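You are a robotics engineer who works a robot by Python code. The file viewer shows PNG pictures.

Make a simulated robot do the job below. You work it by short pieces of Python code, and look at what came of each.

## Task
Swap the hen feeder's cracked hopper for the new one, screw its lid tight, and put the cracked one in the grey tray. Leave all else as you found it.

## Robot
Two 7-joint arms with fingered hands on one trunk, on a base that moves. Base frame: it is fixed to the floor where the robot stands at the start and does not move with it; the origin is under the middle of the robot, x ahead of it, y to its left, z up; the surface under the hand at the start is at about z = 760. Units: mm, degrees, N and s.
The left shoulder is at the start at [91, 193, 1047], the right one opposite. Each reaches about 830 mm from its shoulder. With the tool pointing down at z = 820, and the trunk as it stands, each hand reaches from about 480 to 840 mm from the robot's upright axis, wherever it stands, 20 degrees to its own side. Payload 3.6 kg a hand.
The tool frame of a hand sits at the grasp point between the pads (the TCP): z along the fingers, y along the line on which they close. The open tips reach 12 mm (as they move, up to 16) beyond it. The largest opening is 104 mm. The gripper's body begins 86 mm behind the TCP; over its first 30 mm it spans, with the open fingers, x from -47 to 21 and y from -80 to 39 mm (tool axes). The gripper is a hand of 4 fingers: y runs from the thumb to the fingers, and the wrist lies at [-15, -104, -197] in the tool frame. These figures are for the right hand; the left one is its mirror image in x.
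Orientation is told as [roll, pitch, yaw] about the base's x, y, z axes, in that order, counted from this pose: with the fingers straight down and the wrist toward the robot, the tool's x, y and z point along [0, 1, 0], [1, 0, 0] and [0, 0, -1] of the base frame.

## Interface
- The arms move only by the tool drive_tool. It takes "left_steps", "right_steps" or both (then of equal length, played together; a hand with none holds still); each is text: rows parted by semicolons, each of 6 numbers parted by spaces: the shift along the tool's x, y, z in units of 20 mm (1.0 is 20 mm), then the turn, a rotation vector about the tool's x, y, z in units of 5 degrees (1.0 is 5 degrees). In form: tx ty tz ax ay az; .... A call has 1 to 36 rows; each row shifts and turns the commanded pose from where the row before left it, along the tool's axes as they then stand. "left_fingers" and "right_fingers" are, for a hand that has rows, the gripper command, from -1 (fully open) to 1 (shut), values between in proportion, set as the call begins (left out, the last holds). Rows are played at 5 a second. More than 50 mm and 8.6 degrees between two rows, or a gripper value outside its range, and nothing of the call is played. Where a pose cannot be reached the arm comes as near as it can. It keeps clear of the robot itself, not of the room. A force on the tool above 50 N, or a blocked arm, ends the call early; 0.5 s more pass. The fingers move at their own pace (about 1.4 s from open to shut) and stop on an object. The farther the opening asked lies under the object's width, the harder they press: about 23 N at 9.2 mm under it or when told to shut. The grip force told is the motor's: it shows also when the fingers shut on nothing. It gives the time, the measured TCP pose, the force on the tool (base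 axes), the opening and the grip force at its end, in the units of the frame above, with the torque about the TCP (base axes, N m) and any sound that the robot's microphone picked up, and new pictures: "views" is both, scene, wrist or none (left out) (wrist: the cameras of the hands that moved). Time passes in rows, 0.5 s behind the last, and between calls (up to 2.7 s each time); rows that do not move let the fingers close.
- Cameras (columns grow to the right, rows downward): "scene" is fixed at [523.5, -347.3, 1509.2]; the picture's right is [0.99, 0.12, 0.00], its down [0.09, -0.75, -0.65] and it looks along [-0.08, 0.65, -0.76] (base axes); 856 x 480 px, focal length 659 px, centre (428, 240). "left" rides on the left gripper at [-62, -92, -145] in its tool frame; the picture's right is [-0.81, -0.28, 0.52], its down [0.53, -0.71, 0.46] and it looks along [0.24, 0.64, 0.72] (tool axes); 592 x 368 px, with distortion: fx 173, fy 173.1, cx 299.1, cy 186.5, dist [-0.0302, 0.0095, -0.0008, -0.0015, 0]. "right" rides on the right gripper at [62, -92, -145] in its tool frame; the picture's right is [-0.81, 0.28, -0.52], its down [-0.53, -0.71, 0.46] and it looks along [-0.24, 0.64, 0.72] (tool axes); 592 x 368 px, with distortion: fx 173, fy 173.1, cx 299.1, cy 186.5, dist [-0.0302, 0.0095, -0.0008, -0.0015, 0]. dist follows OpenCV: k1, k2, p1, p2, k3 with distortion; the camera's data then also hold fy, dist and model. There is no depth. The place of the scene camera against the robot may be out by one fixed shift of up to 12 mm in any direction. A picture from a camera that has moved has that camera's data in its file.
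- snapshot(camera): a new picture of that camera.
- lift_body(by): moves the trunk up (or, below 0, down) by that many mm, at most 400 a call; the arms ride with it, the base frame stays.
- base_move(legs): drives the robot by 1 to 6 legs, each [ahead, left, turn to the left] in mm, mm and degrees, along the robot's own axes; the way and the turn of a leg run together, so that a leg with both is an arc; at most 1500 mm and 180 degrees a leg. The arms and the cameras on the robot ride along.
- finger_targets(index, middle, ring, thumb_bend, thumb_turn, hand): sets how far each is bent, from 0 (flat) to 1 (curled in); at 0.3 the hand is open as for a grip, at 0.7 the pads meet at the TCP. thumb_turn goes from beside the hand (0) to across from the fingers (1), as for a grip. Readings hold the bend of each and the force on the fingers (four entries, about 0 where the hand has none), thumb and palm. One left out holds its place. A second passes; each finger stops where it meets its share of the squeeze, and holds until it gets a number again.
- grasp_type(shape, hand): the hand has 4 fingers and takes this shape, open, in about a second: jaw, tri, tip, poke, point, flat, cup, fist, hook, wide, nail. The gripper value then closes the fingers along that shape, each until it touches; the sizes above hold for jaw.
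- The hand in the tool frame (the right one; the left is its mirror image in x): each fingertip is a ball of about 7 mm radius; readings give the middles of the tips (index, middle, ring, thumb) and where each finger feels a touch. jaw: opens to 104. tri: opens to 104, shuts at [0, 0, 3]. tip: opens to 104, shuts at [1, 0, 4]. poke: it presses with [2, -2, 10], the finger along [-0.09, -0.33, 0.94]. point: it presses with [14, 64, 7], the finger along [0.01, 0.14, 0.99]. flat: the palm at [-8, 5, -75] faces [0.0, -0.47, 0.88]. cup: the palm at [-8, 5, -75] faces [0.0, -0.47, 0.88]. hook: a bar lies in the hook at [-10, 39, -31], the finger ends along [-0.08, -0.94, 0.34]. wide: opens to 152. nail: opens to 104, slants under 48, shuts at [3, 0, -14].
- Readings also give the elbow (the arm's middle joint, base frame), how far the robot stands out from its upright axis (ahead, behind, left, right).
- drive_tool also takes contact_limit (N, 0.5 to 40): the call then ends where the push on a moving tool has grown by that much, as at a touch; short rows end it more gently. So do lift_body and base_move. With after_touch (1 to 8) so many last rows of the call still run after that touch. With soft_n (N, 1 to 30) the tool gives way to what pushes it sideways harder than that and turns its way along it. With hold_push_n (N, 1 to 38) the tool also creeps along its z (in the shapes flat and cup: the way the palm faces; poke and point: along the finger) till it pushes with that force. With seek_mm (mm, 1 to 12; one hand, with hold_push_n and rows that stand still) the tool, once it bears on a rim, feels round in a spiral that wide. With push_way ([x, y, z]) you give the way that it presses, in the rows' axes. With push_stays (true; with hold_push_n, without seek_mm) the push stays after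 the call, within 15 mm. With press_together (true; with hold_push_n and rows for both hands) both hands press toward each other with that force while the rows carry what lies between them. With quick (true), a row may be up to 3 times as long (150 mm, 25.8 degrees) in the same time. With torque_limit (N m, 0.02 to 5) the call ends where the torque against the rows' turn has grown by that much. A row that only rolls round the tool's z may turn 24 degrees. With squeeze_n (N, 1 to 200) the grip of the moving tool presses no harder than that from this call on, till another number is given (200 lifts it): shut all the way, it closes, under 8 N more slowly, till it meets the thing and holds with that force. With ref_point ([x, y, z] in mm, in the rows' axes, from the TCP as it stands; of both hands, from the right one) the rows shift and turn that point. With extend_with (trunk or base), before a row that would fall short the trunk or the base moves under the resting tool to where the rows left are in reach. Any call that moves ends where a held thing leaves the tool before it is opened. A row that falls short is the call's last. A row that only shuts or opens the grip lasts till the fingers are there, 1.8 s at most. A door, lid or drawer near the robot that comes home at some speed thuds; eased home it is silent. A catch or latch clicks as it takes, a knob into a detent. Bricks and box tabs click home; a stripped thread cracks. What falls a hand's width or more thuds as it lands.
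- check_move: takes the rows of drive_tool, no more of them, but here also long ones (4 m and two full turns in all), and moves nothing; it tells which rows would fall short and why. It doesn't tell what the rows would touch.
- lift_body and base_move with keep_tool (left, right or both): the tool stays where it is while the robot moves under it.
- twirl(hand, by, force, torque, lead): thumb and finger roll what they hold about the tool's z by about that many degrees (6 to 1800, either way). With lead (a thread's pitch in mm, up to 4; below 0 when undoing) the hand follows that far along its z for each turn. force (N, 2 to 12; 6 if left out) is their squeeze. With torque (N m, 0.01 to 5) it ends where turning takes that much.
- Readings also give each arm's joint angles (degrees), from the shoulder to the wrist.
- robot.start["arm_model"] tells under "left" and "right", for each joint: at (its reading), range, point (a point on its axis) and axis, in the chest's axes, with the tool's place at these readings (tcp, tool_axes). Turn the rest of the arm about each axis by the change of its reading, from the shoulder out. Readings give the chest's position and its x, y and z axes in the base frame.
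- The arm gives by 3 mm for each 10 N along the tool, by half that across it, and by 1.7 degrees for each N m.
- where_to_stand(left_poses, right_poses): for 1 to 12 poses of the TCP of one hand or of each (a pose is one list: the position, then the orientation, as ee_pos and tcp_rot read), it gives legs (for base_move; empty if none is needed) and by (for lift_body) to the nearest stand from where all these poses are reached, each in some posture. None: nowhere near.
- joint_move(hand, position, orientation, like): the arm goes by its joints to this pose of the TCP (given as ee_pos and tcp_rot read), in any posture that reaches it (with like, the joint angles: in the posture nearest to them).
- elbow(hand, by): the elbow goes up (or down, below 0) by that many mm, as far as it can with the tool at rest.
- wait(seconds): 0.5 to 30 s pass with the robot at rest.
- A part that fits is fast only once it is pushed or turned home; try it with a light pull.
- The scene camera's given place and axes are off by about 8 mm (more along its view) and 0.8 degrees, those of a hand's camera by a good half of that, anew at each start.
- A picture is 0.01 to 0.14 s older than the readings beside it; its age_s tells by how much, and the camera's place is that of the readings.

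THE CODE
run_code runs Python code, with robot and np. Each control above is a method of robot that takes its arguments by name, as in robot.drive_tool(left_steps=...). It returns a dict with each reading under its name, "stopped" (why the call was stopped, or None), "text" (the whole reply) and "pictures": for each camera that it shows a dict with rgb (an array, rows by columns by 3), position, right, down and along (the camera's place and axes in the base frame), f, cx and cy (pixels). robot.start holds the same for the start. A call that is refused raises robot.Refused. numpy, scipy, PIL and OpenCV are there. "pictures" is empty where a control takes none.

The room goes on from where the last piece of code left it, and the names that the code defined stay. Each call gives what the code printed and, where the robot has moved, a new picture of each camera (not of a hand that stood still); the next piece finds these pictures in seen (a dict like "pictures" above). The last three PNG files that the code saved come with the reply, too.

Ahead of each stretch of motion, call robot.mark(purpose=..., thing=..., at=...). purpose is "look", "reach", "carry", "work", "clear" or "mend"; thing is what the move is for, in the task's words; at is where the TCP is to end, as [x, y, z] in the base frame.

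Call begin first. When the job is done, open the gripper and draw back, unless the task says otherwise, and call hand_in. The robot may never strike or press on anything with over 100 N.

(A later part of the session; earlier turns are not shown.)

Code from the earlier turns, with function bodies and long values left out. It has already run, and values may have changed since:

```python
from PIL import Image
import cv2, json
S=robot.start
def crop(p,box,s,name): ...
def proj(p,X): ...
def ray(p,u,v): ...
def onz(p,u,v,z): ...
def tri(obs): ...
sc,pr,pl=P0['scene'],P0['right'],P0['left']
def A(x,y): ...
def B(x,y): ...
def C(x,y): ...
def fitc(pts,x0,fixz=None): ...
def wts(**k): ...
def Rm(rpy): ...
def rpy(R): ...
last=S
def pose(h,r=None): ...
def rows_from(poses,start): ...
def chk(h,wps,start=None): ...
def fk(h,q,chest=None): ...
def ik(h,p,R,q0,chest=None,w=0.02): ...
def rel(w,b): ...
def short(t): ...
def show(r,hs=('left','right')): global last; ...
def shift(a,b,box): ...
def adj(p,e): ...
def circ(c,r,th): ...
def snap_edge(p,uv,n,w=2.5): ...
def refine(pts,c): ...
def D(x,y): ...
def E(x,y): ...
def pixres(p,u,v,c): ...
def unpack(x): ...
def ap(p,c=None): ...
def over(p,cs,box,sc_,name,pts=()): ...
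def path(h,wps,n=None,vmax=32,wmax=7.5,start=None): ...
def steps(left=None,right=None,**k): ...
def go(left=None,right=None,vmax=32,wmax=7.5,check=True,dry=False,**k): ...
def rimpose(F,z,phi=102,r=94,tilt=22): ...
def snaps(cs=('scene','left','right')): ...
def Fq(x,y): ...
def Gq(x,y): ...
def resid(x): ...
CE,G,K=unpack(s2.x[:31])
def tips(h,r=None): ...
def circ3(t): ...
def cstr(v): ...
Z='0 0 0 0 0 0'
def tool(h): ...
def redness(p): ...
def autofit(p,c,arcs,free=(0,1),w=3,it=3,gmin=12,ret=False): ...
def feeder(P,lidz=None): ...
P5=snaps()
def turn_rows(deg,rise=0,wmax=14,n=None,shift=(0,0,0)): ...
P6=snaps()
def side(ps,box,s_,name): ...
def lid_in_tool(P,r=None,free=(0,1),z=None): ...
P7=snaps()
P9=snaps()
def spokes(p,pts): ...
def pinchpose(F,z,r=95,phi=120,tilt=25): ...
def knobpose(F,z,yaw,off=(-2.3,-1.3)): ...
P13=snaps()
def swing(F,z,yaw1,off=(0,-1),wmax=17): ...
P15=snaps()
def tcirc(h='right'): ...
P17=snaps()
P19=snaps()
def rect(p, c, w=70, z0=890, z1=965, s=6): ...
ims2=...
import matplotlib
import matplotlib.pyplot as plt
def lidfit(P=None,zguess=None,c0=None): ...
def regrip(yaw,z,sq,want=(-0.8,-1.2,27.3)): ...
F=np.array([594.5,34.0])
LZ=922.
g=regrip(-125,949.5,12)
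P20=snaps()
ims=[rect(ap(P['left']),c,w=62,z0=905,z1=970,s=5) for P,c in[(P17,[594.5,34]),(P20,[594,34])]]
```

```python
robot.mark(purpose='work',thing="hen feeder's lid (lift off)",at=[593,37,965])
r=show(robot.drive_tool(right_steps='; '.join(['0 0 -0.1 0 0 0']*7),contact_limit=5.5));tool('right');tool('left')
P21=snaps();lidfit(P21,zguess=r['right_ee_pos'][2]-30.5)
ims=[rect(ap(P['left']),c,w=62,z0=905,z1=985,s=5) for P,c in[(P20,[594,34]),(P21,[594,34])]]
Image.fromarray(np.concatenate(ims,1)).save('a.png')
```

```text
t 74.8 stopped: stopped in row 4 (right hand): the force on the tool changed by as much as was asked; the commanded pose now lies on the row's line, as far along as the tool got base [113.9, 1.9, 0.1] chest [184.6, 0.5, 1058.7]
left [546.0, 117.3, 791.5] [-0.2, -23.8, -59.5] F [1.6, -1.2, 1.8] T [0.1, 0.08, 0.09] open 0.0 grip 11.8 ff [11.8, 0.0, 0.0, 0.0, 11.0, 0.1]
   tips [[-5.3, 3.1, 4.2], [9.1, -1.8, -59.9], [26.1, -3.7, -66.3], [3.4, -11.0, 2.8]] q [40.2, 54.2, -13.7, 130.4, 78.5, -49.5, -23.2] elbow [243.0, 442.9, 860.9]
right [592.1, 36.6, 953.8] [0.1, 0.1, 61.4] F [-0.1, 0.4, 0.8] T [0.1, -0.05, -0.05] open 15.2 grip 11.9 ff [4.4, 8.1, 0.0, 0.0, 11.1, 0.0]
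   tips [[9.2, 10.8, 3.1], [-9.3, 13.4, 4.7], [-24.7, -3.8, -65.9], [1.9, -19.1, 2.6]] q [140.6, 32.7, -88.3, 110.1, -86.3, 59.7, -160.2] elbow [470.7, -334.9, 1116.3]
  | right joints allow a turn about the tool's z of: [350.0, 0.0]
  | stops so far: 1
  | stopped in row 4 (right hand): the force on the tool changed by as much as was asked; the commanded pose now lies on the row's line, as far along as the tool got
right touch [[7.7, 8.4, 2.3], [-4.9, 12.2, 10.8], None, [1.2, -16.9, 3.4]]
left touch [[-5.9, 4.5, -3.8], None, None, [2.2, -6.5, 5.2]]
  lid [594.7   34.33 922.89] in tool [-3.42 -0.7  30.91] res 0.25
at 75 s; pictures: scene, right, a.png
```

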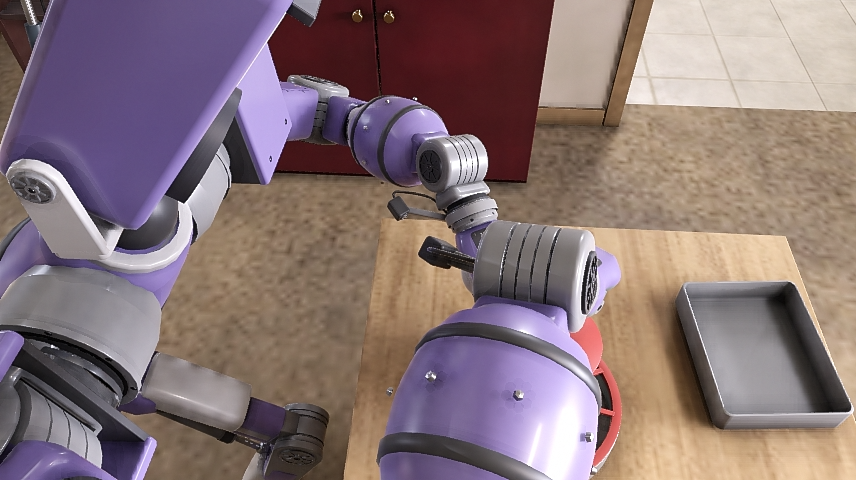

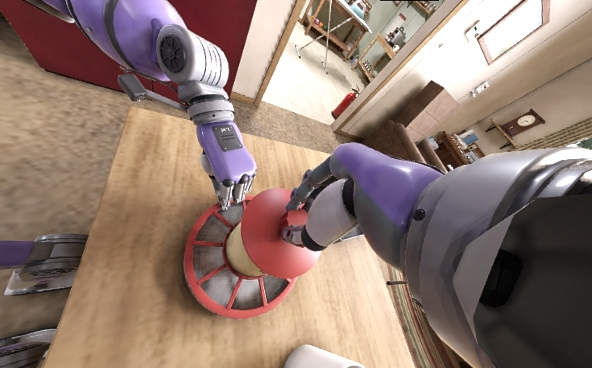

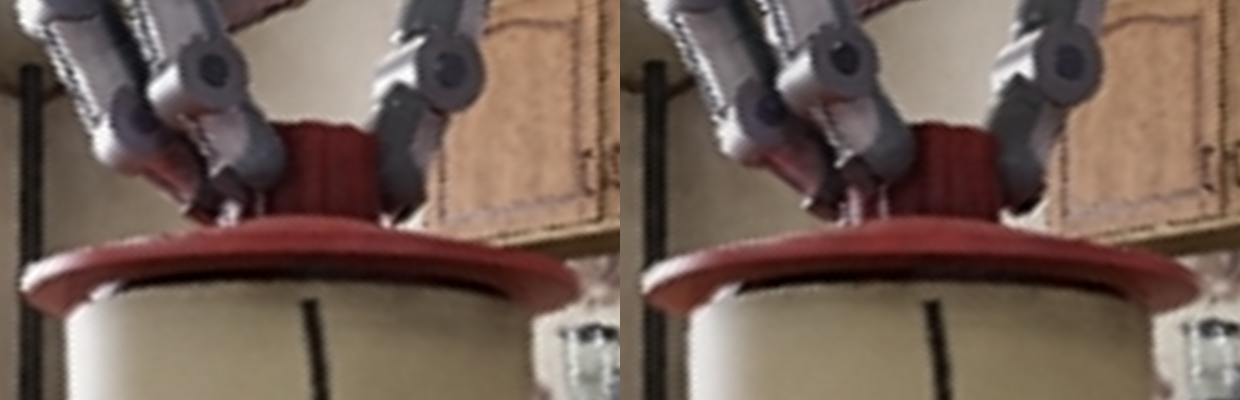

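```python
def gapimg(Ps,name='a.png',z1=985):
    Image.fromarray(np.concatenate([rect(ap(P['left']),F,w=62,z0=905,z1=z1,s=5) for P in Ps],1)).save(name)
def undo_stroke():
    global LZ
    robot.mark(purpose='work',thing="hen feeder's lid (unscrew)",at=[594,34,951])
    g=regrip(-125,LZ+27.5,12)
    if not g: return
    t=g[1];LZ=g[0][2]
    r=show(robot.drive_tool(right_steps=Z+'; '+Z+'; '+turn_rows(186,0.5,wmax=14),ref_point=[float(t[0])*.7,float(t[1])*.8,0],torque_limit=0.8));tool('right')
    Pa=snaps();lidfit(Pa)
    if r['stopped']: return Pa,Pa
    robot.mark(purpose='work',thing="hen feeder's lid (lift off)",at=[594,36,966])
    lim=float(np.clip(r['right_contact_force'][2]+3.5,3,9))
    r=show(robot.drive_tool(right_steps='; '.join(['0 0 -0.1 0 0 0']*7),contact_limit=lim));tool('right')
    Pb=snaps();lidfit(Pb,zguess=r['right_ee_pos'][2]-30.5)
    gapimg([Pa,Pb]);return Pa,Pb
F=np.array([593.8,34.0]);LZ=922.8
P22,P23=undo_stroke()
```

```text
t 79.2 stopped: None base [113.8, 1.9, 0.1] chest [184.6, 0.4, 1059.0]
right [594.5, 34.4, 950.3] [0.1, -0.4, -125.1] F [1.1, 0.5, -0.1] T [-0.04, 0.01, 0.01] open 47.5 grip 0.1 ff [0.0, 0.0, 0.0, 0.0, 0.0, 0.1]
   tips [[8.7, 30.5, 4.2], [-7.8, 31.9, 3.5], [-24.7, -7.0, -55.9], [0.2, -32.1, 2.8]] q [155.9, -13.2, -122.5, 56.8, -42.0, 115.9, 1.3] elbow [462.6, -98.3, 1183.6]
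  | right joints allow a turn about the tool's z of: [160.0, -190.0]
  | stops so far: 1
  lid [591.4   32.47 922.28] in tool [-1.47  3.17 28.04] res 0.16
t 80.8 stopped: None base [113.9, 1.9, 0.1] chest [184.6, 0.3, 1059.0]
right [591.0, 30.3, 948.8] [-0.1, -0.4, -125.0] F [0.4, -0.9, 0.5] T [0.01, 0.01, 0.01] open 24.1 grip 4.9 ff [1.2, 0.1, 0.0, 0.0, 0.0, 0.1]
   tips [[8.9, 16.0, 5.0], [-8.8, 15.5, 3.5], [-24.7, -7.0, -55.9], [-0.3, -27.4, 2.8]] q [156.4, -12.0, -122.2, 59.3, -42.0, 115.0, 2.1] elbow [468.8, -104.0, 1185.0]
  | right joints allow a turn about the tool's z of: [160.0, -190.0]
  | stops so far: 1
right touch [[5.2, 10.1, 5.0], None, None, None]
  lid [592.44  33.06 921.86] in tool [-0.36 -3.27 26.92] res 0.13
t 84.9 stopped: None base [113.8, 1.9, 0.1] chest [184.3, 0.2, 1060.5]
left [546.2, 117.7, 791.5] [0.0, -23.7, -59.5] F [2.5, -0.4, 1.2] T [0.17, 0.08, 0.12] open 0.0 grip 11.8 ff [14.1, 0.1, 0.1, 0.0, 13.7, 0.0]
   tips [[-5.1, 2.7, 3.4], [9.1, -1.8, -59.9], [26.1, -3.7, -66.3], [3.6, -11.5, 3.2]] q [40.0, 54.2, -13.8, 130.2, 78.4, -49.4, -23.4] elbow [244.5, 441.6, 865.5]
right [594.5, 36.3, 951.8] [-0.3, -0.1, 61.4] F [-0.1, 1.8, 3.3] T [0.06, -0.1, -0.08] open 18.7 grip 11.8 ff [4.8, 8.1, 0.0, 0.0, 10.5, 0.0]
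   tips [[8.1, 12.3, 3.0], [-8.5, 12.5, 4.9], [-25.1, -4.1, -66.6], [1.8, -19.7, 1.7]] q [140.1, 32.9, -88.4, 110.2, -87.2, 59.4, -160.4] elbow [469.2, -336.7, 1120.7]
  | right joints allow a turn about the tool's z of: [350.0, 0.0]
  | stops so far: 1
right touch [[7.6, 10.3, 3.2], [-4.5, 10.6, 11.1], None, [0.8, -18.8, 2.7]]
  lid [593.48  34.78 921.72] in tool [ 0.32 -1.87 30.08] res 0.22
t 86.1 stopped: stopped in row 4 (right hand): the force on the tool changed by as much as was asked; the commanded pose now lies on the row's line, as far along as the tool got base [113.9, 1.9, 0.1] chest [184.3, -0.0, 1060.5]
left [546.0, 117.5, 791.4] [-0.1, -23.5, -59.3] F [0.6, -1.0, -1.3] T [0.13, 0.05, 0.06] open 0.0 grip 11.9 ff [12.9, 0.1, 0.0, 0.0, 11.8, 0.0]
   tips [[-5.1, 2.7, 3.4], [9.1, -1.8, -59.9], [26.1, -3.7, -66.3], [3.3, -10.8, 3.4]] q [40.1, 54.2, -13.9, 130.4, 78.0, -49.6, -23.0] elbow [246.5, 441.1, 860.2]
right [592.9, 35.4, 953.1] [-0.3, -0.2, 61.3] F [-0.2, -0.3, 2.4] T [0.05, -0.05, -0.05] open 16.9 grip 11.7 ff [4.3, 8.3, 0.0, 0.0, 10.7, 0.0]
   tips [[8.5, 10.8, 2.8], [-8.5, 12.5, 4.9], [-25.1, -4.1, -66.6], [2.0, -19.8, 2.6]] q [140.2, 32.9, -88.2, 110.2, -87.0, 59.6, -160.4] elbow [472.1, -337.1, 1116.2]
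  | right joints allow a turn about the tool's z of: [350.0, 0.0]
  | stops so far: 1
  | stopped in row 4 (right hand): the force on the tool changed by as much as was asked; the commanded pose now lies on the row's line, as far along as the tool got
right touch [[8.0, 9.1, 3.1], [-5.2, 10.9, 11.6], None, [1.8, -18.6, 3.1]]
  lid [592.97  33.6  922.62] in tool [-0.77 -1.65 30.48] res 0.24
at 86 s; pictures: scene, a.png
```

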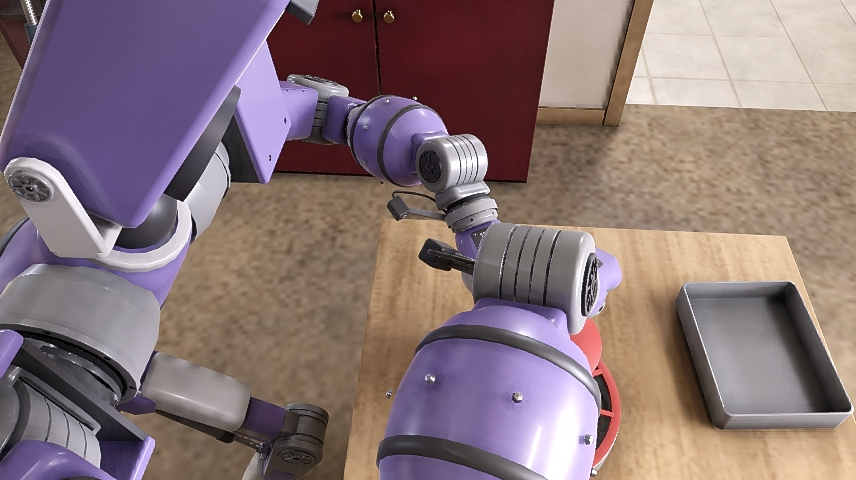

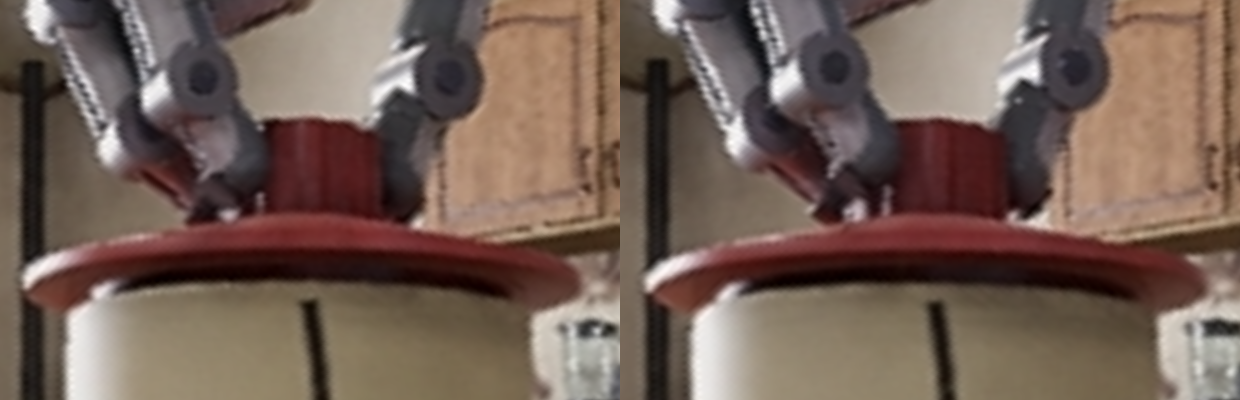

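```python
F=np.array([592.8,33.6]);LZ=923.
P24,P25=undo_stroke()
```

```text
t 90.6 stopped: None base [113.9, 1.9, 0.1] chest [185.3, 0.3, 1057.5]
right [593.6, 34.2, 950.0] [-0.2, -0.5, -125.4] F [0.0, -0.1, 0.0] T [0.01, 0.01, 0.02] open 47.2 grip 0.0 ff [0.1, 0.0, 0.1, 0.1, 0.0, 0.0]
   tips [[9.4, 30.6, 3.6], [-9.3, 31.2, 3.3], [-24.0, -6.6, -56.5], [-0.3, -30.7, 3.3]] q [156.2, -13.3, -123.2, 56.6, -41.1, 115.8, 1.1] elbow [464.4, -95.1, 1181.8]
  | right joints allow a turn about the tool's z of: [160.0, -190.0]
  | stops so far: 1
  lid [590.91  32.28 923.96] in tool [-0.99  2.89 26.07] res 0.13
t 92.3 stopped: None base [113.8, 1.9, 0.1] chest [185.1, 0.1, 1057.5]
right [590.1, 30.4, 951.1] [-0.2, -0.6, -125.2] F [-0.4, -0.7, 1.0] T [-0.01, 0.03, 0.02] open 22.8 grip 5.8 ff [1.1, 1.1, 0.1, 0.0, 0.8, 0.0]
   tips [[9.6, 15.0, 5.8], [-9.4, 16.3, 4.9], [-24.0, -6.6, -56.5], [0.6, -25.9, 2.7]] q [156.9, -12.3, -122.9, 58.7, -41.0, 115.2, 1.6] elbow [465.8, -102.0, 1185.4]
  | right joints allow a turn about the tool's z of: [160.0, -190.0]
  | stops so far: 1
right touch [[6.2, 11.0, 4.9], [-8.4, 10.6, 4.1], None, [-1.0, -19.5, 2.9]]
  lid [591.96  32.82 923.03] in tool [ 0.22 -3.34 28.03] res 0.14
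t 96.2 stopped: None base [113.8, 1.9, 0.1] chest [185.1, -0.3, 1057.5]
left [545.6, 116.8, 791.4] [0.0, -23.5, -59.4] F [0.7, -2.6, -1.1] T [0.17, 0.07, 0.08] open 0.0 grip 12.0 ff [15.4, 0.0, 0.0, 0.0, 12.6, 0.0]
   tips [[-1.5, 4.3, 4.6], [9.1, -1.8, -59.9], [26.1, -3.7, -66.3], [4.3, -11.2, 1.9]] q [40.3, 54.2, -13.9, 130.6, 77.9, -49.7, -22.7] elbow [243.7, 441.9, 860.8]
right [593.7, 35.1, 953.8] [-0.2, 0.2, 61.1] F [-2.4, 1.6, 2.4] T [0.03, -0.05, -0.05] open 15.9 grip 11.8 ff [5.3, 5.6, 0.0, 0.0, 10.9, 0.1]
   tips [[9.2, 11.4, 3.9], [-9.2, 14.3, 4.0], [-24.8, -3.6, -65.4], [1.4, -21.1, 3.4]] q [140.7, 32.8, -88.6, 109.9, -86.4, 59.5, -160.5] elbow [468.1, -335.1, 1122.2]
  | right joints allow a turn about the tool's z of: [350.0, 0.0]
  | stops so far: 1
right touch [[8.5, 10.4, 4.2], [-3.9, 10.8, 11.4], None, [1.4, -17.3, 3.5]]
  lid [594.53  33.41 921.96] in tool [-1.43 -0.97 31.85] res 0.16
t 97.6 stopped: stopped in row 5 (right hand): the force on the tool changed by as much as was asked; the commanded pose now lies on the row's line, as far along as the tool got base [113.8, 1.9, 0.1] chest [185.2, -0.2, 1057.6]
left [547.2, 118.4, 790.9] [0.0, -23.5, -59.3] F [0.7, -0.4, -1.2] T [0.1, 0.06, 0.06] open 1.4 grip 12.1 ff [12.2, 0.1, 0.0, 0.0, 11.6, 0.0]
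   tips [[-4.7, 3.3, 3.9], [9.1, -1.8, -59.9], [26.1, -3.7, -66.3], [2.6, -9.8, 2.5]] q [40.5, 54.1, -13.9, 130.4, 77.8, -49.8, -22.6] elbow [243.8, 442.1, 861.8]
right [593.7, 36.6, 954.9] [0.3, 0.1, 61.0] F [-2.3, -0.1, -1.3] T [0.04, -0.04, -0.03] open 15.3 grip 11.8 ff [5.3, 6.0, 0.0, 0.0, 11.7, 0.0]
   tips [[7.8, 10.1, 4.4], [-8.7, 12.7, 3.8], [-24.8, -3.6, -65.4], [1.4, -21.1, 3.4]] q [140.7, 32.8, -88.3, 109.9, -86.1, 59.8, -160.1] elbow [468.1, -335.1, 1122.2]
  | right joints allow a turn about the tool's z of: [350.0, 0.0]
  | stops so far: 1
  | stopped in row 5 (right hand): the force on the tool changed by as much as was asked; the commanded pose now lies on the row's line, as far along as the tool got
right touch [[7.6, 9.2, 4.0], [-5.5, 10.6, 11.4], None, [0.6, -18.0, 2.3]]
  lid [592.49  32.63 923.53] in tool [-1.03 -4.   31.37] res 0.23
at 98 s; pictures: scene, a.png
```

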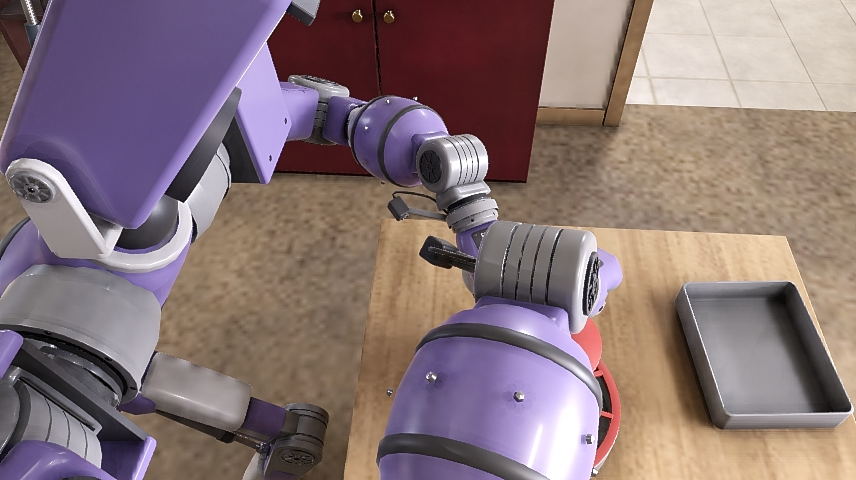

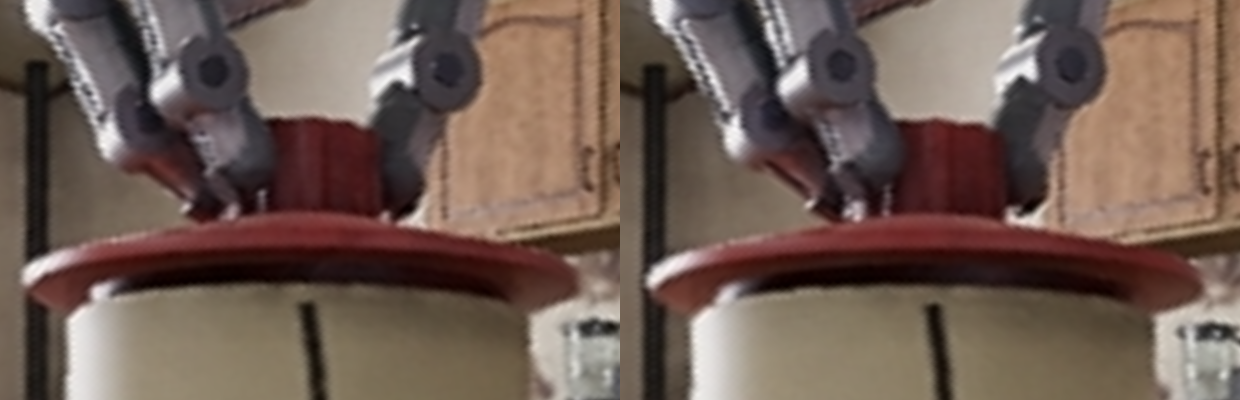

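```python
def regrip(yaw,z,sq,want=(-0.8,-0.2,26.5)):
    r=show(robot.drive_tool(**swing(F,z,yaw,off=(0,0)),right_fingers=0.1),['right'])
    if r['stopped']: return None
    c,t,e=lidfit()
    d=t-np.array(want)
    if e>.4 or abs(d).max()>6: print('odd fit');return None
    r=show(robot.drive_tool(right_steps=cstr([*d/20,0,0,0])+'; '+'; '.join([Z]*5),right_fingers=1,squeeze_n=sq),['right']);tool('right')
    return lidfit()
F=np.array([592.0,32.8]);LZ=923.
P26,P27=undo_stroke()
```

```text
t 102.1 stopped: None base [113.9, 1.9, 0.1] chest [185.6, -0.2, 1057.0]
right [593.3, 32.0, 950.6] [0.0, -0.4, -125.3] F [0.9, 0.5, 0.2] T [0.01, -0.02, -0.02] open 45.8 grip 0.0 ff [0.1, 0.0, 0.1, 0.1, 0.1, 0.1]
   tips [[7.6, 29.5, 4.6], [-8.5, 31.2, 4.3], [-25.2, -6.9, -55.6], [0.4, -31.2, 3.1]] q [156.6, -12.6, -123.1, 58.0, -41.2, 115.2, 1.4] elbow [467.5, -97.8, 1188.2]
  | right joints allow a turn about the tool's z of: [160.0, -190.0]
  | stops so far: 1
  lid [591.97  32.28 923.54] in tool [-1.25  0.35 27.07] res 0.16
t 104.4 stopped: None base [113.9, 1.9, 0.1] chest [185.4, -0.5, 1057.0]
right [591.7, 29.9, 950.9] [0.0, -0.6, -125.1] F [-0.9, -2.4, 2.4] T [-0.08, 0.08, -0.01] open 19.3 grip 12.3 ff [6.5, 8.6, 0.0, 0.0, 11.7, 0.0]
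   tips [[9.4, 13.6, 4.8], [-8.5, 16.3, 5.2], [-25.1, -7.7, -62.9], [-0.3, -23.5, 2.6]] q [156.8, -12.4, -123.0, 58.7, -41.3, 115.3, 1.6] elbow [465.0, -100.4, 1186.8]
  | right joints allow a turn about the tool's z of: [160.0, -190.0]
  | stops so far: 1
right touch [[6.5, 10.4, 3.8], [-6.0, 12.1, 7.9], None, [-0.6, -17.3, 3.1]]
  lid [590.31  31.19 923.93] in tool [-1.88 -0.54 26.97] res 0.18
t 108.2 stopped: None base [113.8, 1.9, 0.1] chest [185.3, -0.1, 1057.1]
left [547.2, 118.1, 791.1] [0.0, -23.5, -59.2] F [1.4, -1.1, -1.2] T [0.11, 0.06, 0.05] open 1.4 grip 11.9 ff [12.2, 0.0, 0.1, 0.0, 10.2, 0.0]
   tips [[-4.7, 3.3, 3.9], [9.1, -1.8, -59.9], [26.1, -3.7, -66.3], [2.1, -9.7, 1.5]] q [40.5, 54.1, -13.9, 130.5, 77.8, -49.8, -22.5] elbow [246.5, 442.6, 860.9]
right [590.9, 34.0, 952.4] [-0.1, 0.1, 61.0] F [-0.2, 3.3, 2.6] T [0.09, -0.04, -0.02] open 16.0 grip 12.0 ff [6.0, 8.1, 0.0, 0.0, 10.2, 0.0]
   tips [[8.0, 11.4, 4.1], [-8.6, 14.9, 4.0], [-25.5, -4.5, -65.3], [-0.2, -19.0, 2.8]] q [140.9, 33.4, -88.8, 111.1, -86.7, 59.4, -159.6] elbow [468.8, -339.7, 1118.8]
  | right joints allow a turn about the tool's z of: [350.0, 0.0]
  | stops so far: 1
right touch [[7.2, 9.8, 4.4], [-4.4, 12.8, 10.3], None, [-0.9, -17.4, 2.8]]
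  lid [591.62  32.19 922.96] in tool [-1.45 -1.18 29.44] res 0.22
t 109.9 stopped: stopped in row 6 (right hand): the force on the tool changed by as much as was asked; the commanded pose now lies on the row's line, as far along as the tool got base [113.8, 1.9, 0.1] chest [185.4, -0.3, 1057.1]
left [547.5, 118.2, 791.0] [-0.1, -23.4, -59.1] F [1.3, -1.2, -0.6] T [0.1, 0.05, 0.06] open 1.5 grip 12.0 ff [12.4, 0.1, 0.0, 0.0, 10.1, 0.0]
   tips [[-4.7, 3.3, 3.9], [9.1, -1.8, -59.9], [26.1, -3.7, -66.3], [2.1, -9.7, 1.5]] q [40.6, 54.1, -13.9, 130.4, 77.8, -49.8, -22.5] elbow [246.5, 442.6, 860.9]
right [588.7, 34.6, 954.7] [0.0, 0.4, 60.9] F [-2.6, 0.7, -1.9] T [0.07, -0.08, -0.07] open 15.5 grip 11.8 ff [4.9, 6.7, 0.0, 0.0, 10.4, 0.0]
   tips [[7.8, 9.8, 3.9], [-8.2, 15.5, 4.6], [-25.5, -4.5, -65.3], [-0.2, -19.0, 2.8]] q [141.0, 33.2, -88.4, 111.0, -86.5, 59.9, -159.4] elbow [469.8, -335.4, 1123.7]
  | right joints allow a turn about the tool's z of: [350.0, 0.0]
  | stops so far: 1
  | stopped in row 6 (right hand): the force on the tool changed by as much as was asked; the commanded pose now lies on the row's line, as far along as the tool got
right touch [[6.5, 9.1, 4.5], [-3.7, 11.2, 10.5], None, [-1.5, -16.6, 3.2]]
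  lid [589.71  31.05 923.16] in tool [-2.61 -2.39 31.56] res 0.15
at 110 s; pictures: scene, right, a.png
```

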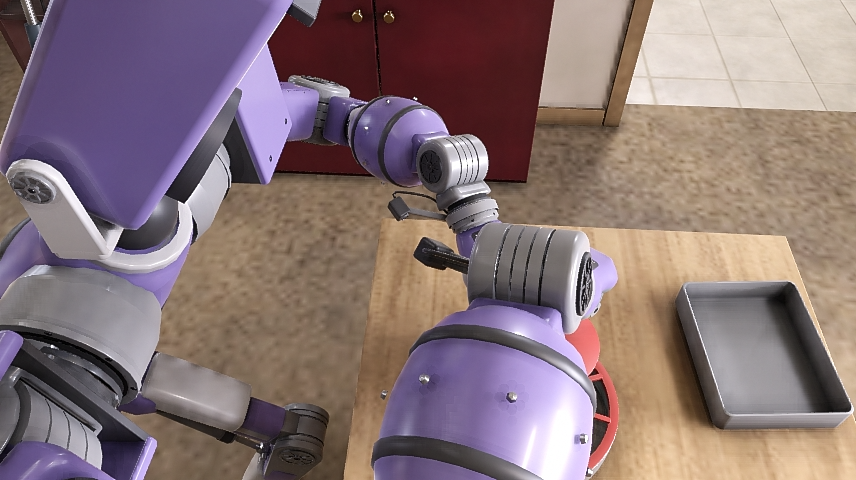

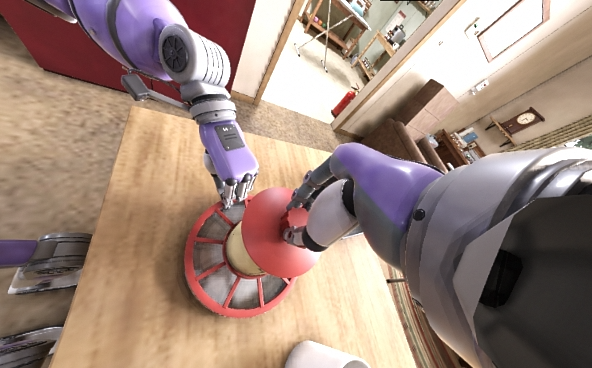

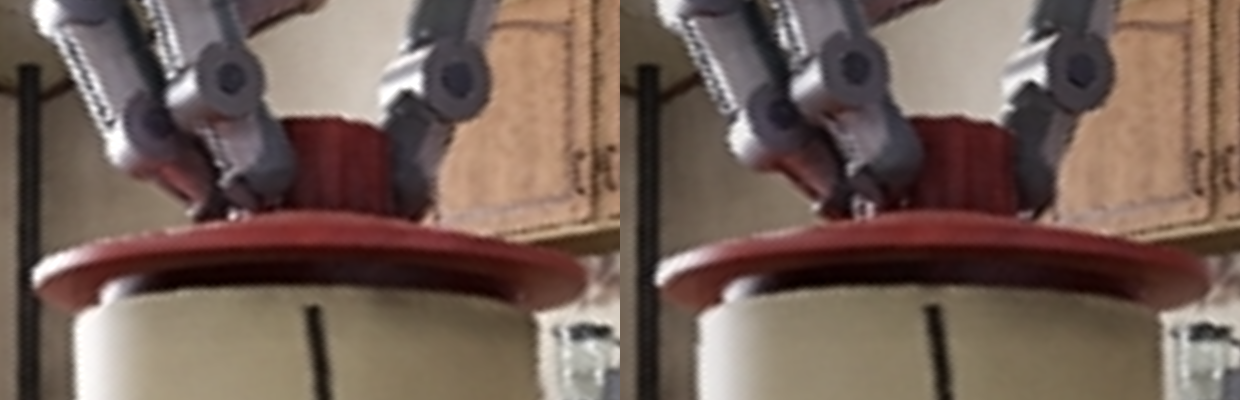

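```python
F=np.array([590.3,31.5]);LZ=924.
P28,P29=undo_stroke()
```

```text
t 114.4 stopped: None base [113.9, 1.9, 0.1] chest [184.7, 1.0, 1057.1]
right [592.0, 30.1, 951.3] [0.1, -0.3, -125.1] F [-0.2, -0.1, 0.4] T [0.03, -0.01, -0.02] open 47.3 grip 0.0 ff [0.0, 0.0, 0.0, 0.0, 0.1, 0.0]
   tips [[8.2, 30.0, 4.1], [-7.7, 31.3, 3.5], [-25.1, -6.6, -55.7], [-0.9, -31.9, 2.6]] q [156.3, -11.7, -121.4, 59.1, -42.6, 115.5, 2.5] elbow [467.6, -104.1, 1186.7]
  | right joints allow a turn about the tool's z of: [160.0, -190.0]
  | stops so far: 1
  lid [588.38  31.16 925.14] in tool [-3.62  1.08 26.16] res 0.13
t 116.0 stopped: None base [113.9, 1.9, 0.1] chest [184.8, 0.8, 1057.3]
right [588.5, 30.4, 950.6] [0.1, -0.3, -124.8] F [1.0, -0.4, 0.6] T [0.01, 0.01, -0.01] open 23.5 grip 8.5 ff [3.8, 2.8, 0.1, 0.0, 7.4, 0.1]
   tips [[8.8, 17.4, 3.1], [-9.7, 17.3, 3.7], [-24.9, -7.1, -58.7], [0.6, -20.8, 2.7]] q [156.5, -11.4, -121.0, 60.1, -42.5, 115.2, 2.9] elbow [468.4, -106.1, 1188.4]
  | right joints allow a turn about the tool's z of: [160.0, -190.0]
  | stops so far: 1
right touch [[5.1, 14.1, 4.4], [-7.0, 13.0, 3.7], None, [-0.8, -17.0, 3.3]]
  lid [589.55  29.98 923.52] in tool [ 1.06 -0.39 27.08] res 0.17
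t 119.9 stopped: None base [113.8, 1.9, 0.1] chest [185.4, 0.2, 1055.6]
left [548.6, 118.0, 792.3] [0.0, -23.3, -59.1] F [3.1, -3.3, 1.3] T [0.18, 0.1, 0.07] open 0.0 grip 12.1 ff [16.4, 0.0, 0.1, 0.0, 12.1, 0.1]
   tips [[-3.5, 3.8, 4.6], [9.1, -1.8, -59.9], [26.1, -3.7, -66.3], [2.2, -9.7, 1.9]] q [41.0, 54.2, -13.9, 130.7, 77.6, -50.2, -21.9] elbow [243.5, 441.8, 859.0]
right [588.8, 30.9, 953.7] [-0.3, -0.3, 61.5] F [-2.1, 2.3, 3.4] T [0.07, -0.04, -0.05] open 17.8 grip 12.2 ff [6.4, 6.6, 0.0, 0.1, 10.4, 0.0]
   tips [[7.8, 14.0, 4.1], [-9.0, 15.7, 4.6], [-24.6, -4.0, -66.1], [2.0, -17.3, 3.1]] q [141.9, 34.2, -89.3, 111.7, -85.8, 58.7, -160.3] elbow [466.6, -344.3, 1121.8]
  | right joints allow a turn about the tool's z of: [350.0, 0.0]
  | stops so far: 1
right touch [[7.9, 11.7, 3.1], [-5.0, 14.0, 11.1], None, [1.0, -15.0, 3.1]]
  lid [591.14  30.58 923.54] in tool [-2.05  0.68 30.18] res 0.15
t 121.6 stopped: None base [113.9, 1.9, 0.1] chest [185.7, -0.0, 1055.5]
left [548.7, 117.9, 792.3] [-0.1, -23.3, -59.1] F [2.1, -2.2, 2.2] T [0.22, 0.1, 0.06] open 0.0 grip 12.3 ff [16.2, 0.1, 0.1, 0.0, 12.4, 0.1]
   tips [[-3.5, 3.8, 4.6], [9.1, -1.8, -59.9], [26.1, -3.7, -66.3], [2.2, -9.7, 1.9]] q [41.0, 54.3, -13.8, 130.8, 77.7, -50.2, -21.9] elbow [244.4, 440.3, 862.2]
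right [590.5, 29.8, 965.1] [0.1, -0.1, 61.3] F [0.2, 0.3, -0.4] T [-0.01, 0.0, 0.03] open 17.4 grip 11.6 ff [4.7, 5.6, 0.0, 0.0, 9.7, 0.0]
   tips [[8.0, 13.2, 4.0], [-9.4, 17.2, 3.1], [-24.6, -4.0, -66.1], [-1.7, -14.9, 1.8]] q [142.7, 33.9, -88.3, 110.3, -83.9, 60.1, -161.1] elbow [464.2, -342.0, 1127.4]
  | right joints allow a turn about the tool's z of: [350.0, 0.0]
  | stops so far: 1
right touch [[6.5, 11.2, 4.5], [-6.6, 14.6, 9.6], None, [-0.4, -13.8, 1.7]]
  lid [591.72  29.53 937.04] in tool [-1.24  0.3  28.06] res 0.17
at 122 s; pictures: scene, right, a.png
```

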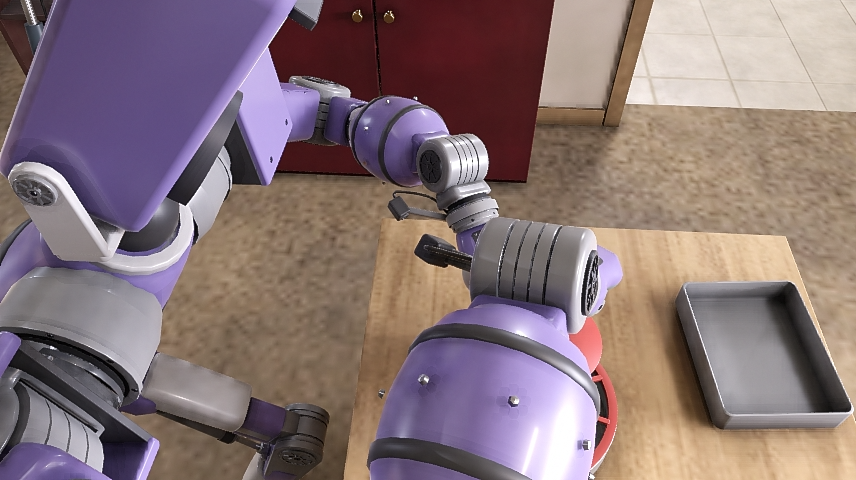

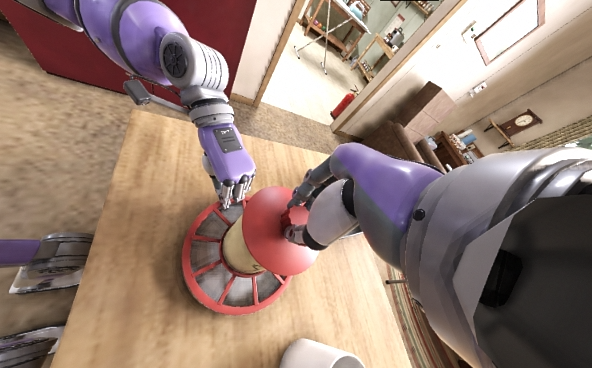

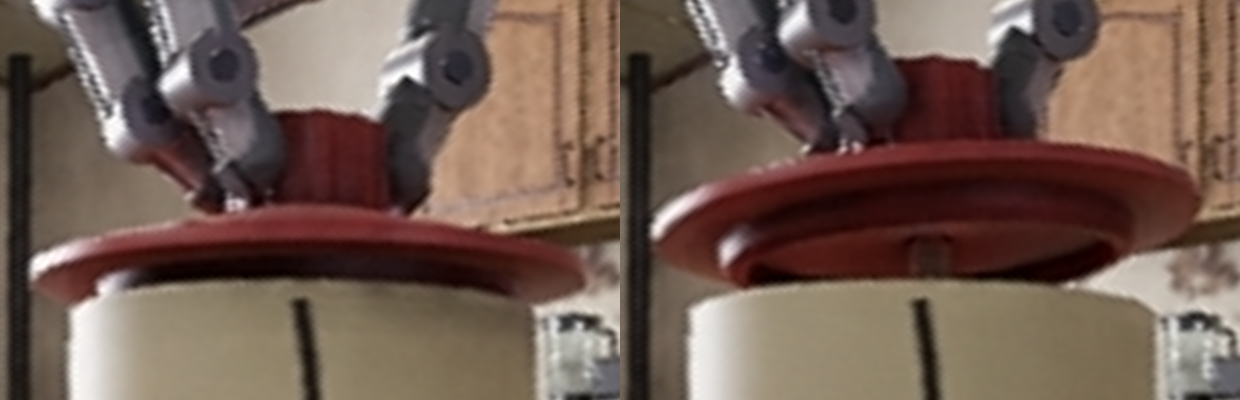

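```python
robot.mark(purpose='carry',thing="hen feeder's lid",at=[590,30,1000])
r=go(right=[[590.5,30,1000,0,0,61]],vmax=9);tool('right')
P30=snaps();lidfit(P30,zguess=r['right_ee_pos'][2]-28)
Image.fromarray(rect(ap(P30['left']),F,w=70,z0=890,z1=1020,s=6)).save('a.png')
crop(P30['right'],(170,160,350,330),5,'b.png')
```

```text
6 rows
t 123.1 stopped: None base [113.9, 1.9, 0.1] chest [184.3, 0.1, 1057.6]
right [589.0, 29.1, 1001.2] [0.1, 0.0, 60.8] F [-0.2, 0.4, -1.0] T [0.03, 0.02, 0.01] open 16.4 grip 11.6 ff [4.7, 5.2, 0.1, 0.1, 9.9, 0.1]
   tips [[8.4, 13.3, 4.2], [-8.8, 15.9, 3.6], [-24.6, -4.0, -66.1], [0.2, -16.5, 2.9]] q [145.7, 33.1, -86.0, 107.6, -79.9, 63.3, -162.1] elbow [462.9, -340.8, 1144.8]
  | right joints allow a turn about the tool's z of: [180.0, 0.0]
  | stops so far: 1
right touch [[7.8, 11.8, 3.5], [-5.3, 14.7, 10.6], None, [-0.9, -14.7, 3.0]]
  lid [591.83  29.56 972.3 ] in tool [-2.3   1.79 28.9 ] res 0.2
at 123 s; pictures: scene, right, a.png, b.png
```

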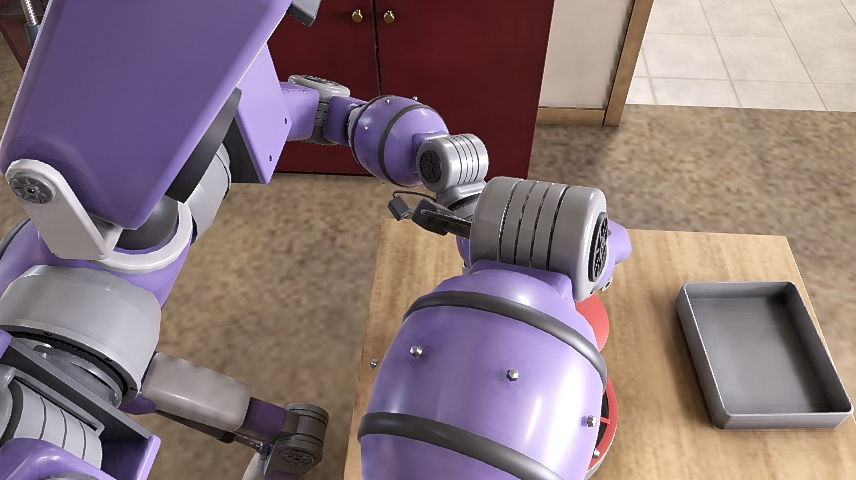

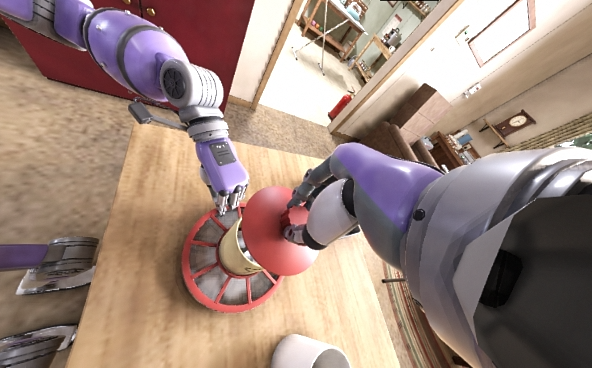

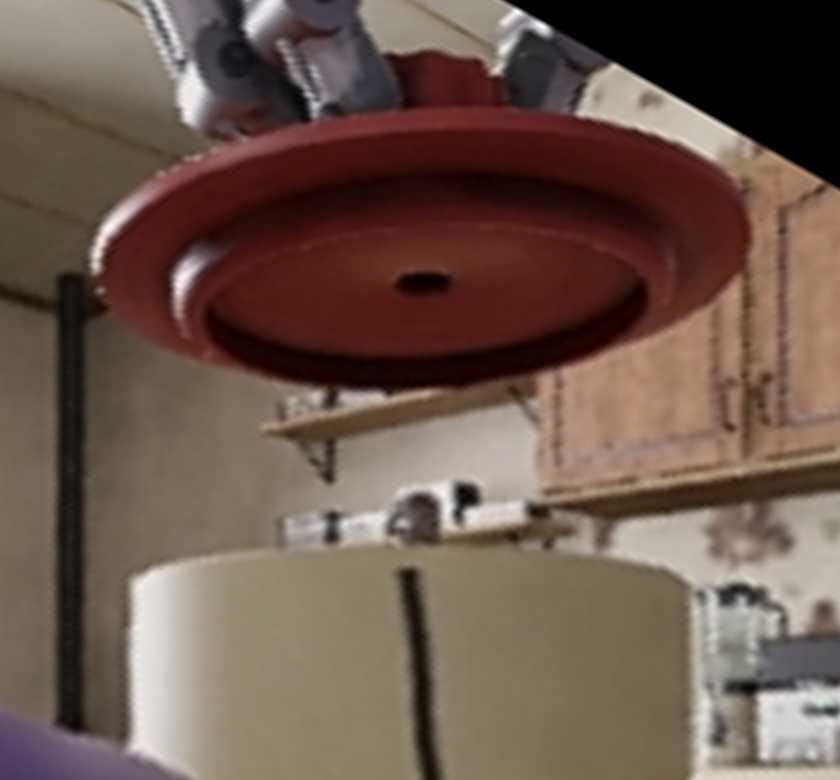

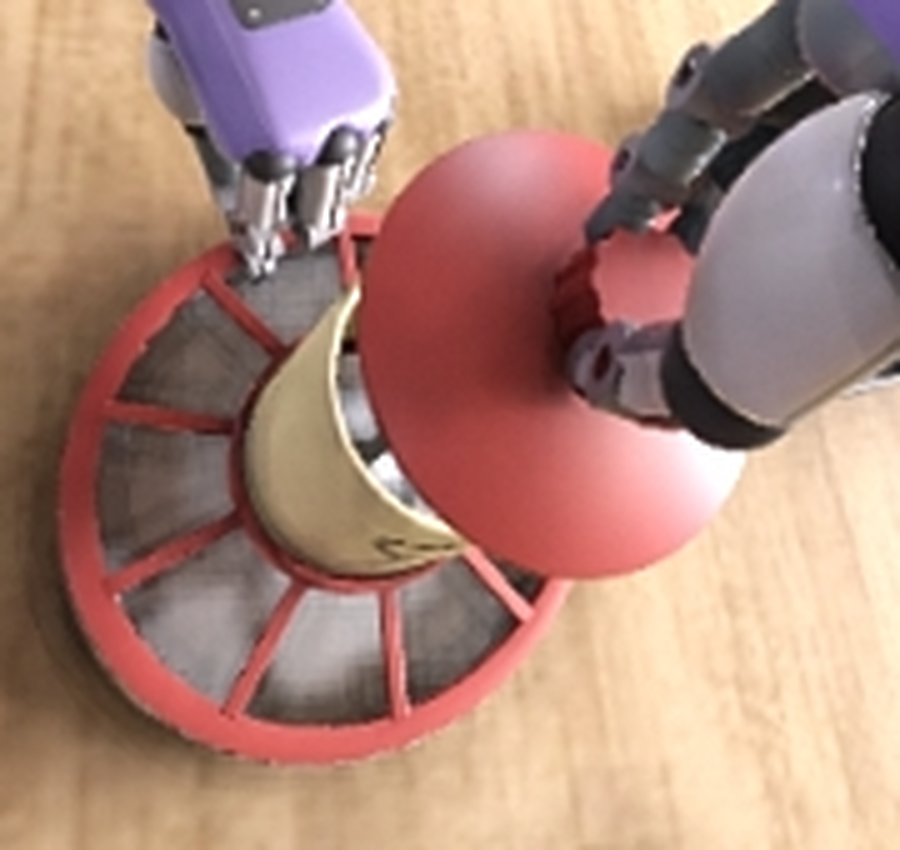

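```python
def toolrect(p,pos,R,x=0,s=5,ylim=(-110,110),zlim=(-130,30)):
    y,z=np.meshgrid(np.arange(*ylim,1/s),np.arange(*zlim,1/s))
    X=pos+x*R[:,0]+y[...,None]*R[:,1]+z[...,None]*R[:,2]
    uv=proj(p,X.reshape(-1,3)).reshape(*y.shape,2).astype(np.float32)
    im=cv2.remap(p['rgb'],uv[...,0],uv[...,1],cv2.INTER_CUBIC)
    for yy in(-44.5,0,44.5): cv2.line(im,(int((yy-ylim[0])*s),0),(int((yy-ylim[0])*s),im.shape[0]),(0,255,255),1)
    for zz in range(-100,21,20): cv2.line(im,(0,int((zz-zlim[0])*s)),(im.shape[1],int((zz-zlim[0])*s)),(0,255,0) if zz==0 else (90,160,90),1)
    return im
Image.fromarray(toolrect(ap(sc),*pose('left',S))).save('a.png')
print(tri([(ap(P6['right']),277,66),(ap(P15['right']),172,15)]))
print('hopper top',autofit(ap(P30['right']),[590,31,918,44.3],[(130,235)],w=4,free=(0,1)))
for u,v in[(683,283),(795,282),(853,414),(724,417)]: print(onz(ap(sc),u,v,795))
print(tri([(ap(sc),683,283),(ap(pr),*B(358,108)[1:]),(ap(pl),*C(143,647)[1:])]),tri([(ap(sc),724,417),(ap(pr),*B(680,307)[1:]),(ap(pl),*C(357,472)[1:])]))
```

```text
(array([ 830.85, -728.66,  735.26]), [1.6, 1.6])
hopper top (array([591.  ,  31.91, 918.  ,  44.3 ]), 0.29, 23)
[787.07 225.51 795.  ]
[934.59 245.73 795.  ]
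[956.48  59.32 795.  ]
[809.83  37.18 795.  ]
(array([785.79, 223.05, 798.63]), [0.4, 1.7, 1.4]) (array([812.22,  40.5 , 793.45]), [2.5, 1.9, 0.9])
at 123 s; pictures: a.png
```

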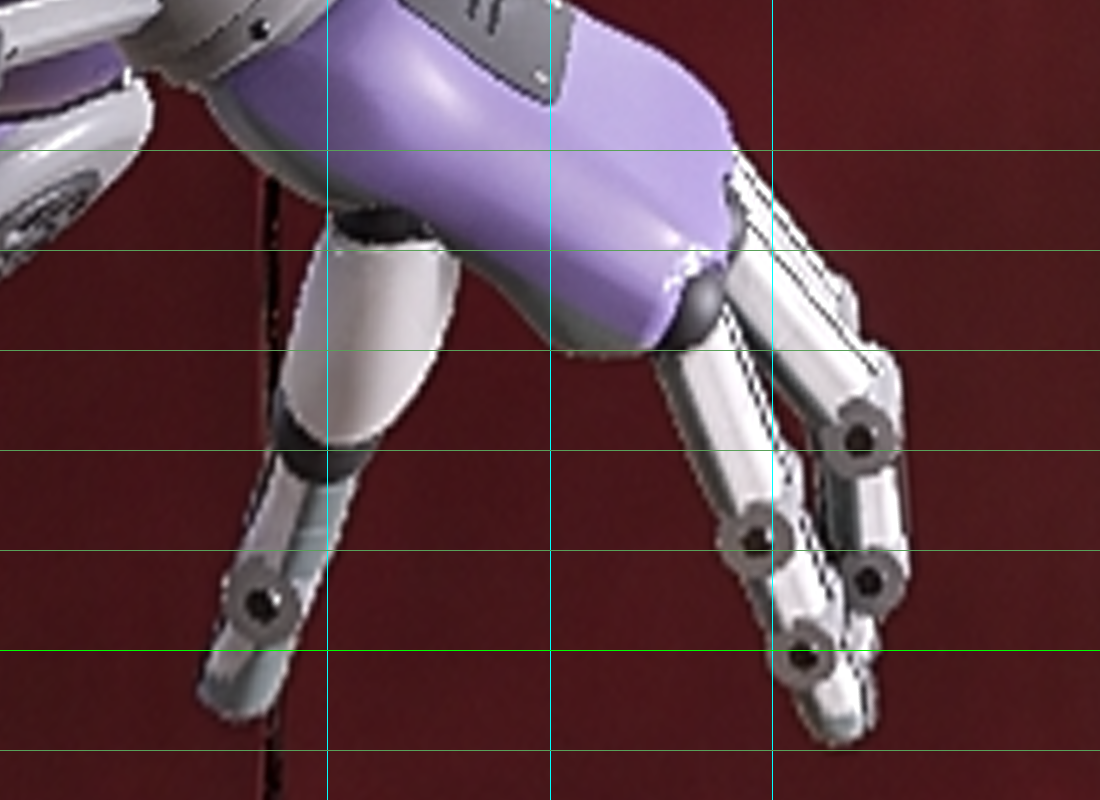

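```python
F=np.array([591.0,31.3])
def hoppose(c,z,yaw,off=(5.5,0)):
    o=Rm([0,0,yaw])@np.array([*off,0]);return [c[0]-o[0],c[1]-o[1],z,0,0,yaw]
def both(Lw,Rw,lead=0,vmax=32,wmax=7.5):
    pl_=[pose('left')]*lead+path('left',Lw,vmax=vmax,wmax=wmax);pr_=path('right',Rw,vmax=vmax,wmax=wmax)
    n=max(len(pl_),len(pr_))
    pl_+=[pl_[-1]]*(n-len(pl_));pr_+=[pr_[-1]]*(n-len(pr_))
    return dict(left_steps=rows_from(pl_,pose('left')),right_steps=rows_from(pr_,pose('right'))),n
PARK=[500,-370,1010,0,0,10]
st,n=both([[548,119,828,0,-23,-59],[540,135,900,0,-16,-52],[556,92,968,0,-5,-42],hoppose(F,975,-35)],[[560,-130,1015,0,0,42],PARK],lead=3,vmax=26)
t=robot.check_move(**st)['text'];print(n,t)
if 'fall short' not in t:
    robot.mark(purpose='reach',thing='cracked hopper',at=[float(v) for v in hoppose(F,975,-35)[:3]])
    r=show(robot.drive_tool(**st,left_fingers=0.35));tool('right')
    r=show(robot.grasp_type(shape='wide',hand='left'),['left'])
    P31=snaps();feeder(P31);lidfit(P31,zguess=last['right_ee_pos'][2]-29,c0=last['right_ee_pos'][:2])
```

```text
18 every row is in reach
left fingertips at the last pose, as now bent (base frame): [[588.0, 20.0, 971.0], [590.0, 35.0, 1034.0], [598.0, 50.0, 1041.0], [580.0, 33.0, 973.0]]
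right fingertips at the last pose, as now bent (base frame): [[512.0, -358.0, 1007.0], [518.0, -375.0, 1007.0], [501.0, -394.0, 1077.0], [484.0, -372.0, 1008.0]]
t 127.1 stopped: None base [113.9, 1.9, 0.1] chest [185.7, 0.9, 1055.8]
left [585.6, 26.2, 974.2] [0.0, -0.1, -35.0] F [0.3, 1.2, -0.8] T [0.0, 0.01, -0.03] open 35.0 grip 0.0 ff [0.1, 0.0, 0.0, 0.0, 0.0, 0.0]
   tips [[0.4, 24.4, 3.9], [9.4, -4.3, -46.6], [25.5, -7.0, -56.3], [0.7, -25.1, 3.0]] q [112.5, 29.8, -48.2, 121.3, 68.6, -100.8, 42.5] elbow [477.8, 328.4, 999.5]
right [502.1, -368.8, 1011.7] [-0.1, -0.1, 10.0] F [0.1, -0.2, 0.0] T [-0.02, 0.03, -0.02] open 17.7 grip 11.7 ff [4.7, 6.0, 0.1, 0.2, 10.3, 0.1]
   tips [[8.4, 13.3, 4.2], [-8.8, 15.9, 3.6], [-24.6, -4.0, -66.1], [0.2, -16.8, 1.7]] q [147.9, 98.1, -74.5, 124.5, -82.4, 87.2, -161.4] elbow [186.0, -504.9, 1048.3]
  | left joints allow a turn about the tool's z of: [190.0, -160.0]
  | right joints allow a turn about the tool's z of: [50.0, -10.0]
  | stops so far: 1
right touch [[7.3, 11.3, 4.1], [-5.8, 14.2, 10.0], None, [-0.2, -15.6, 2.5]]
t 128.0 stopped: None base [113.9, 1.9, 0.1] chest [185.7, 1.0, 1055.8]
left [585.6, 26.4, 974.1] [0.0, -0.1, -35.0] F [0.2, -0.7, 0.6] T [-0.01, 0.01, 0.0] open 147.0 grip 0.0 ff [0.1, 0.1, 0.0, 0.0, 0.0, 0.0]
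   tips [[-5.1, 78.7, -11.9], [11.0, 76.8, -11.8], [28.6, 74.4, -10.7], [1.6, -81.7, -12.8]] q [112.4, 29.8, -48.2, 121.3, 68.7, -100.7, 42.4] elbow [477.8, 328.4, 999.5]
  | stops so far: 1
 scene pan (array([588.79,  31.99, 797.33, 100.47]), 0.37, 49)
  lid [ 503.09 -370.45  981.25] in tool [-2.18  0.54 30.26] res 0.11
at 128 s; pictures: scene, right, left
```

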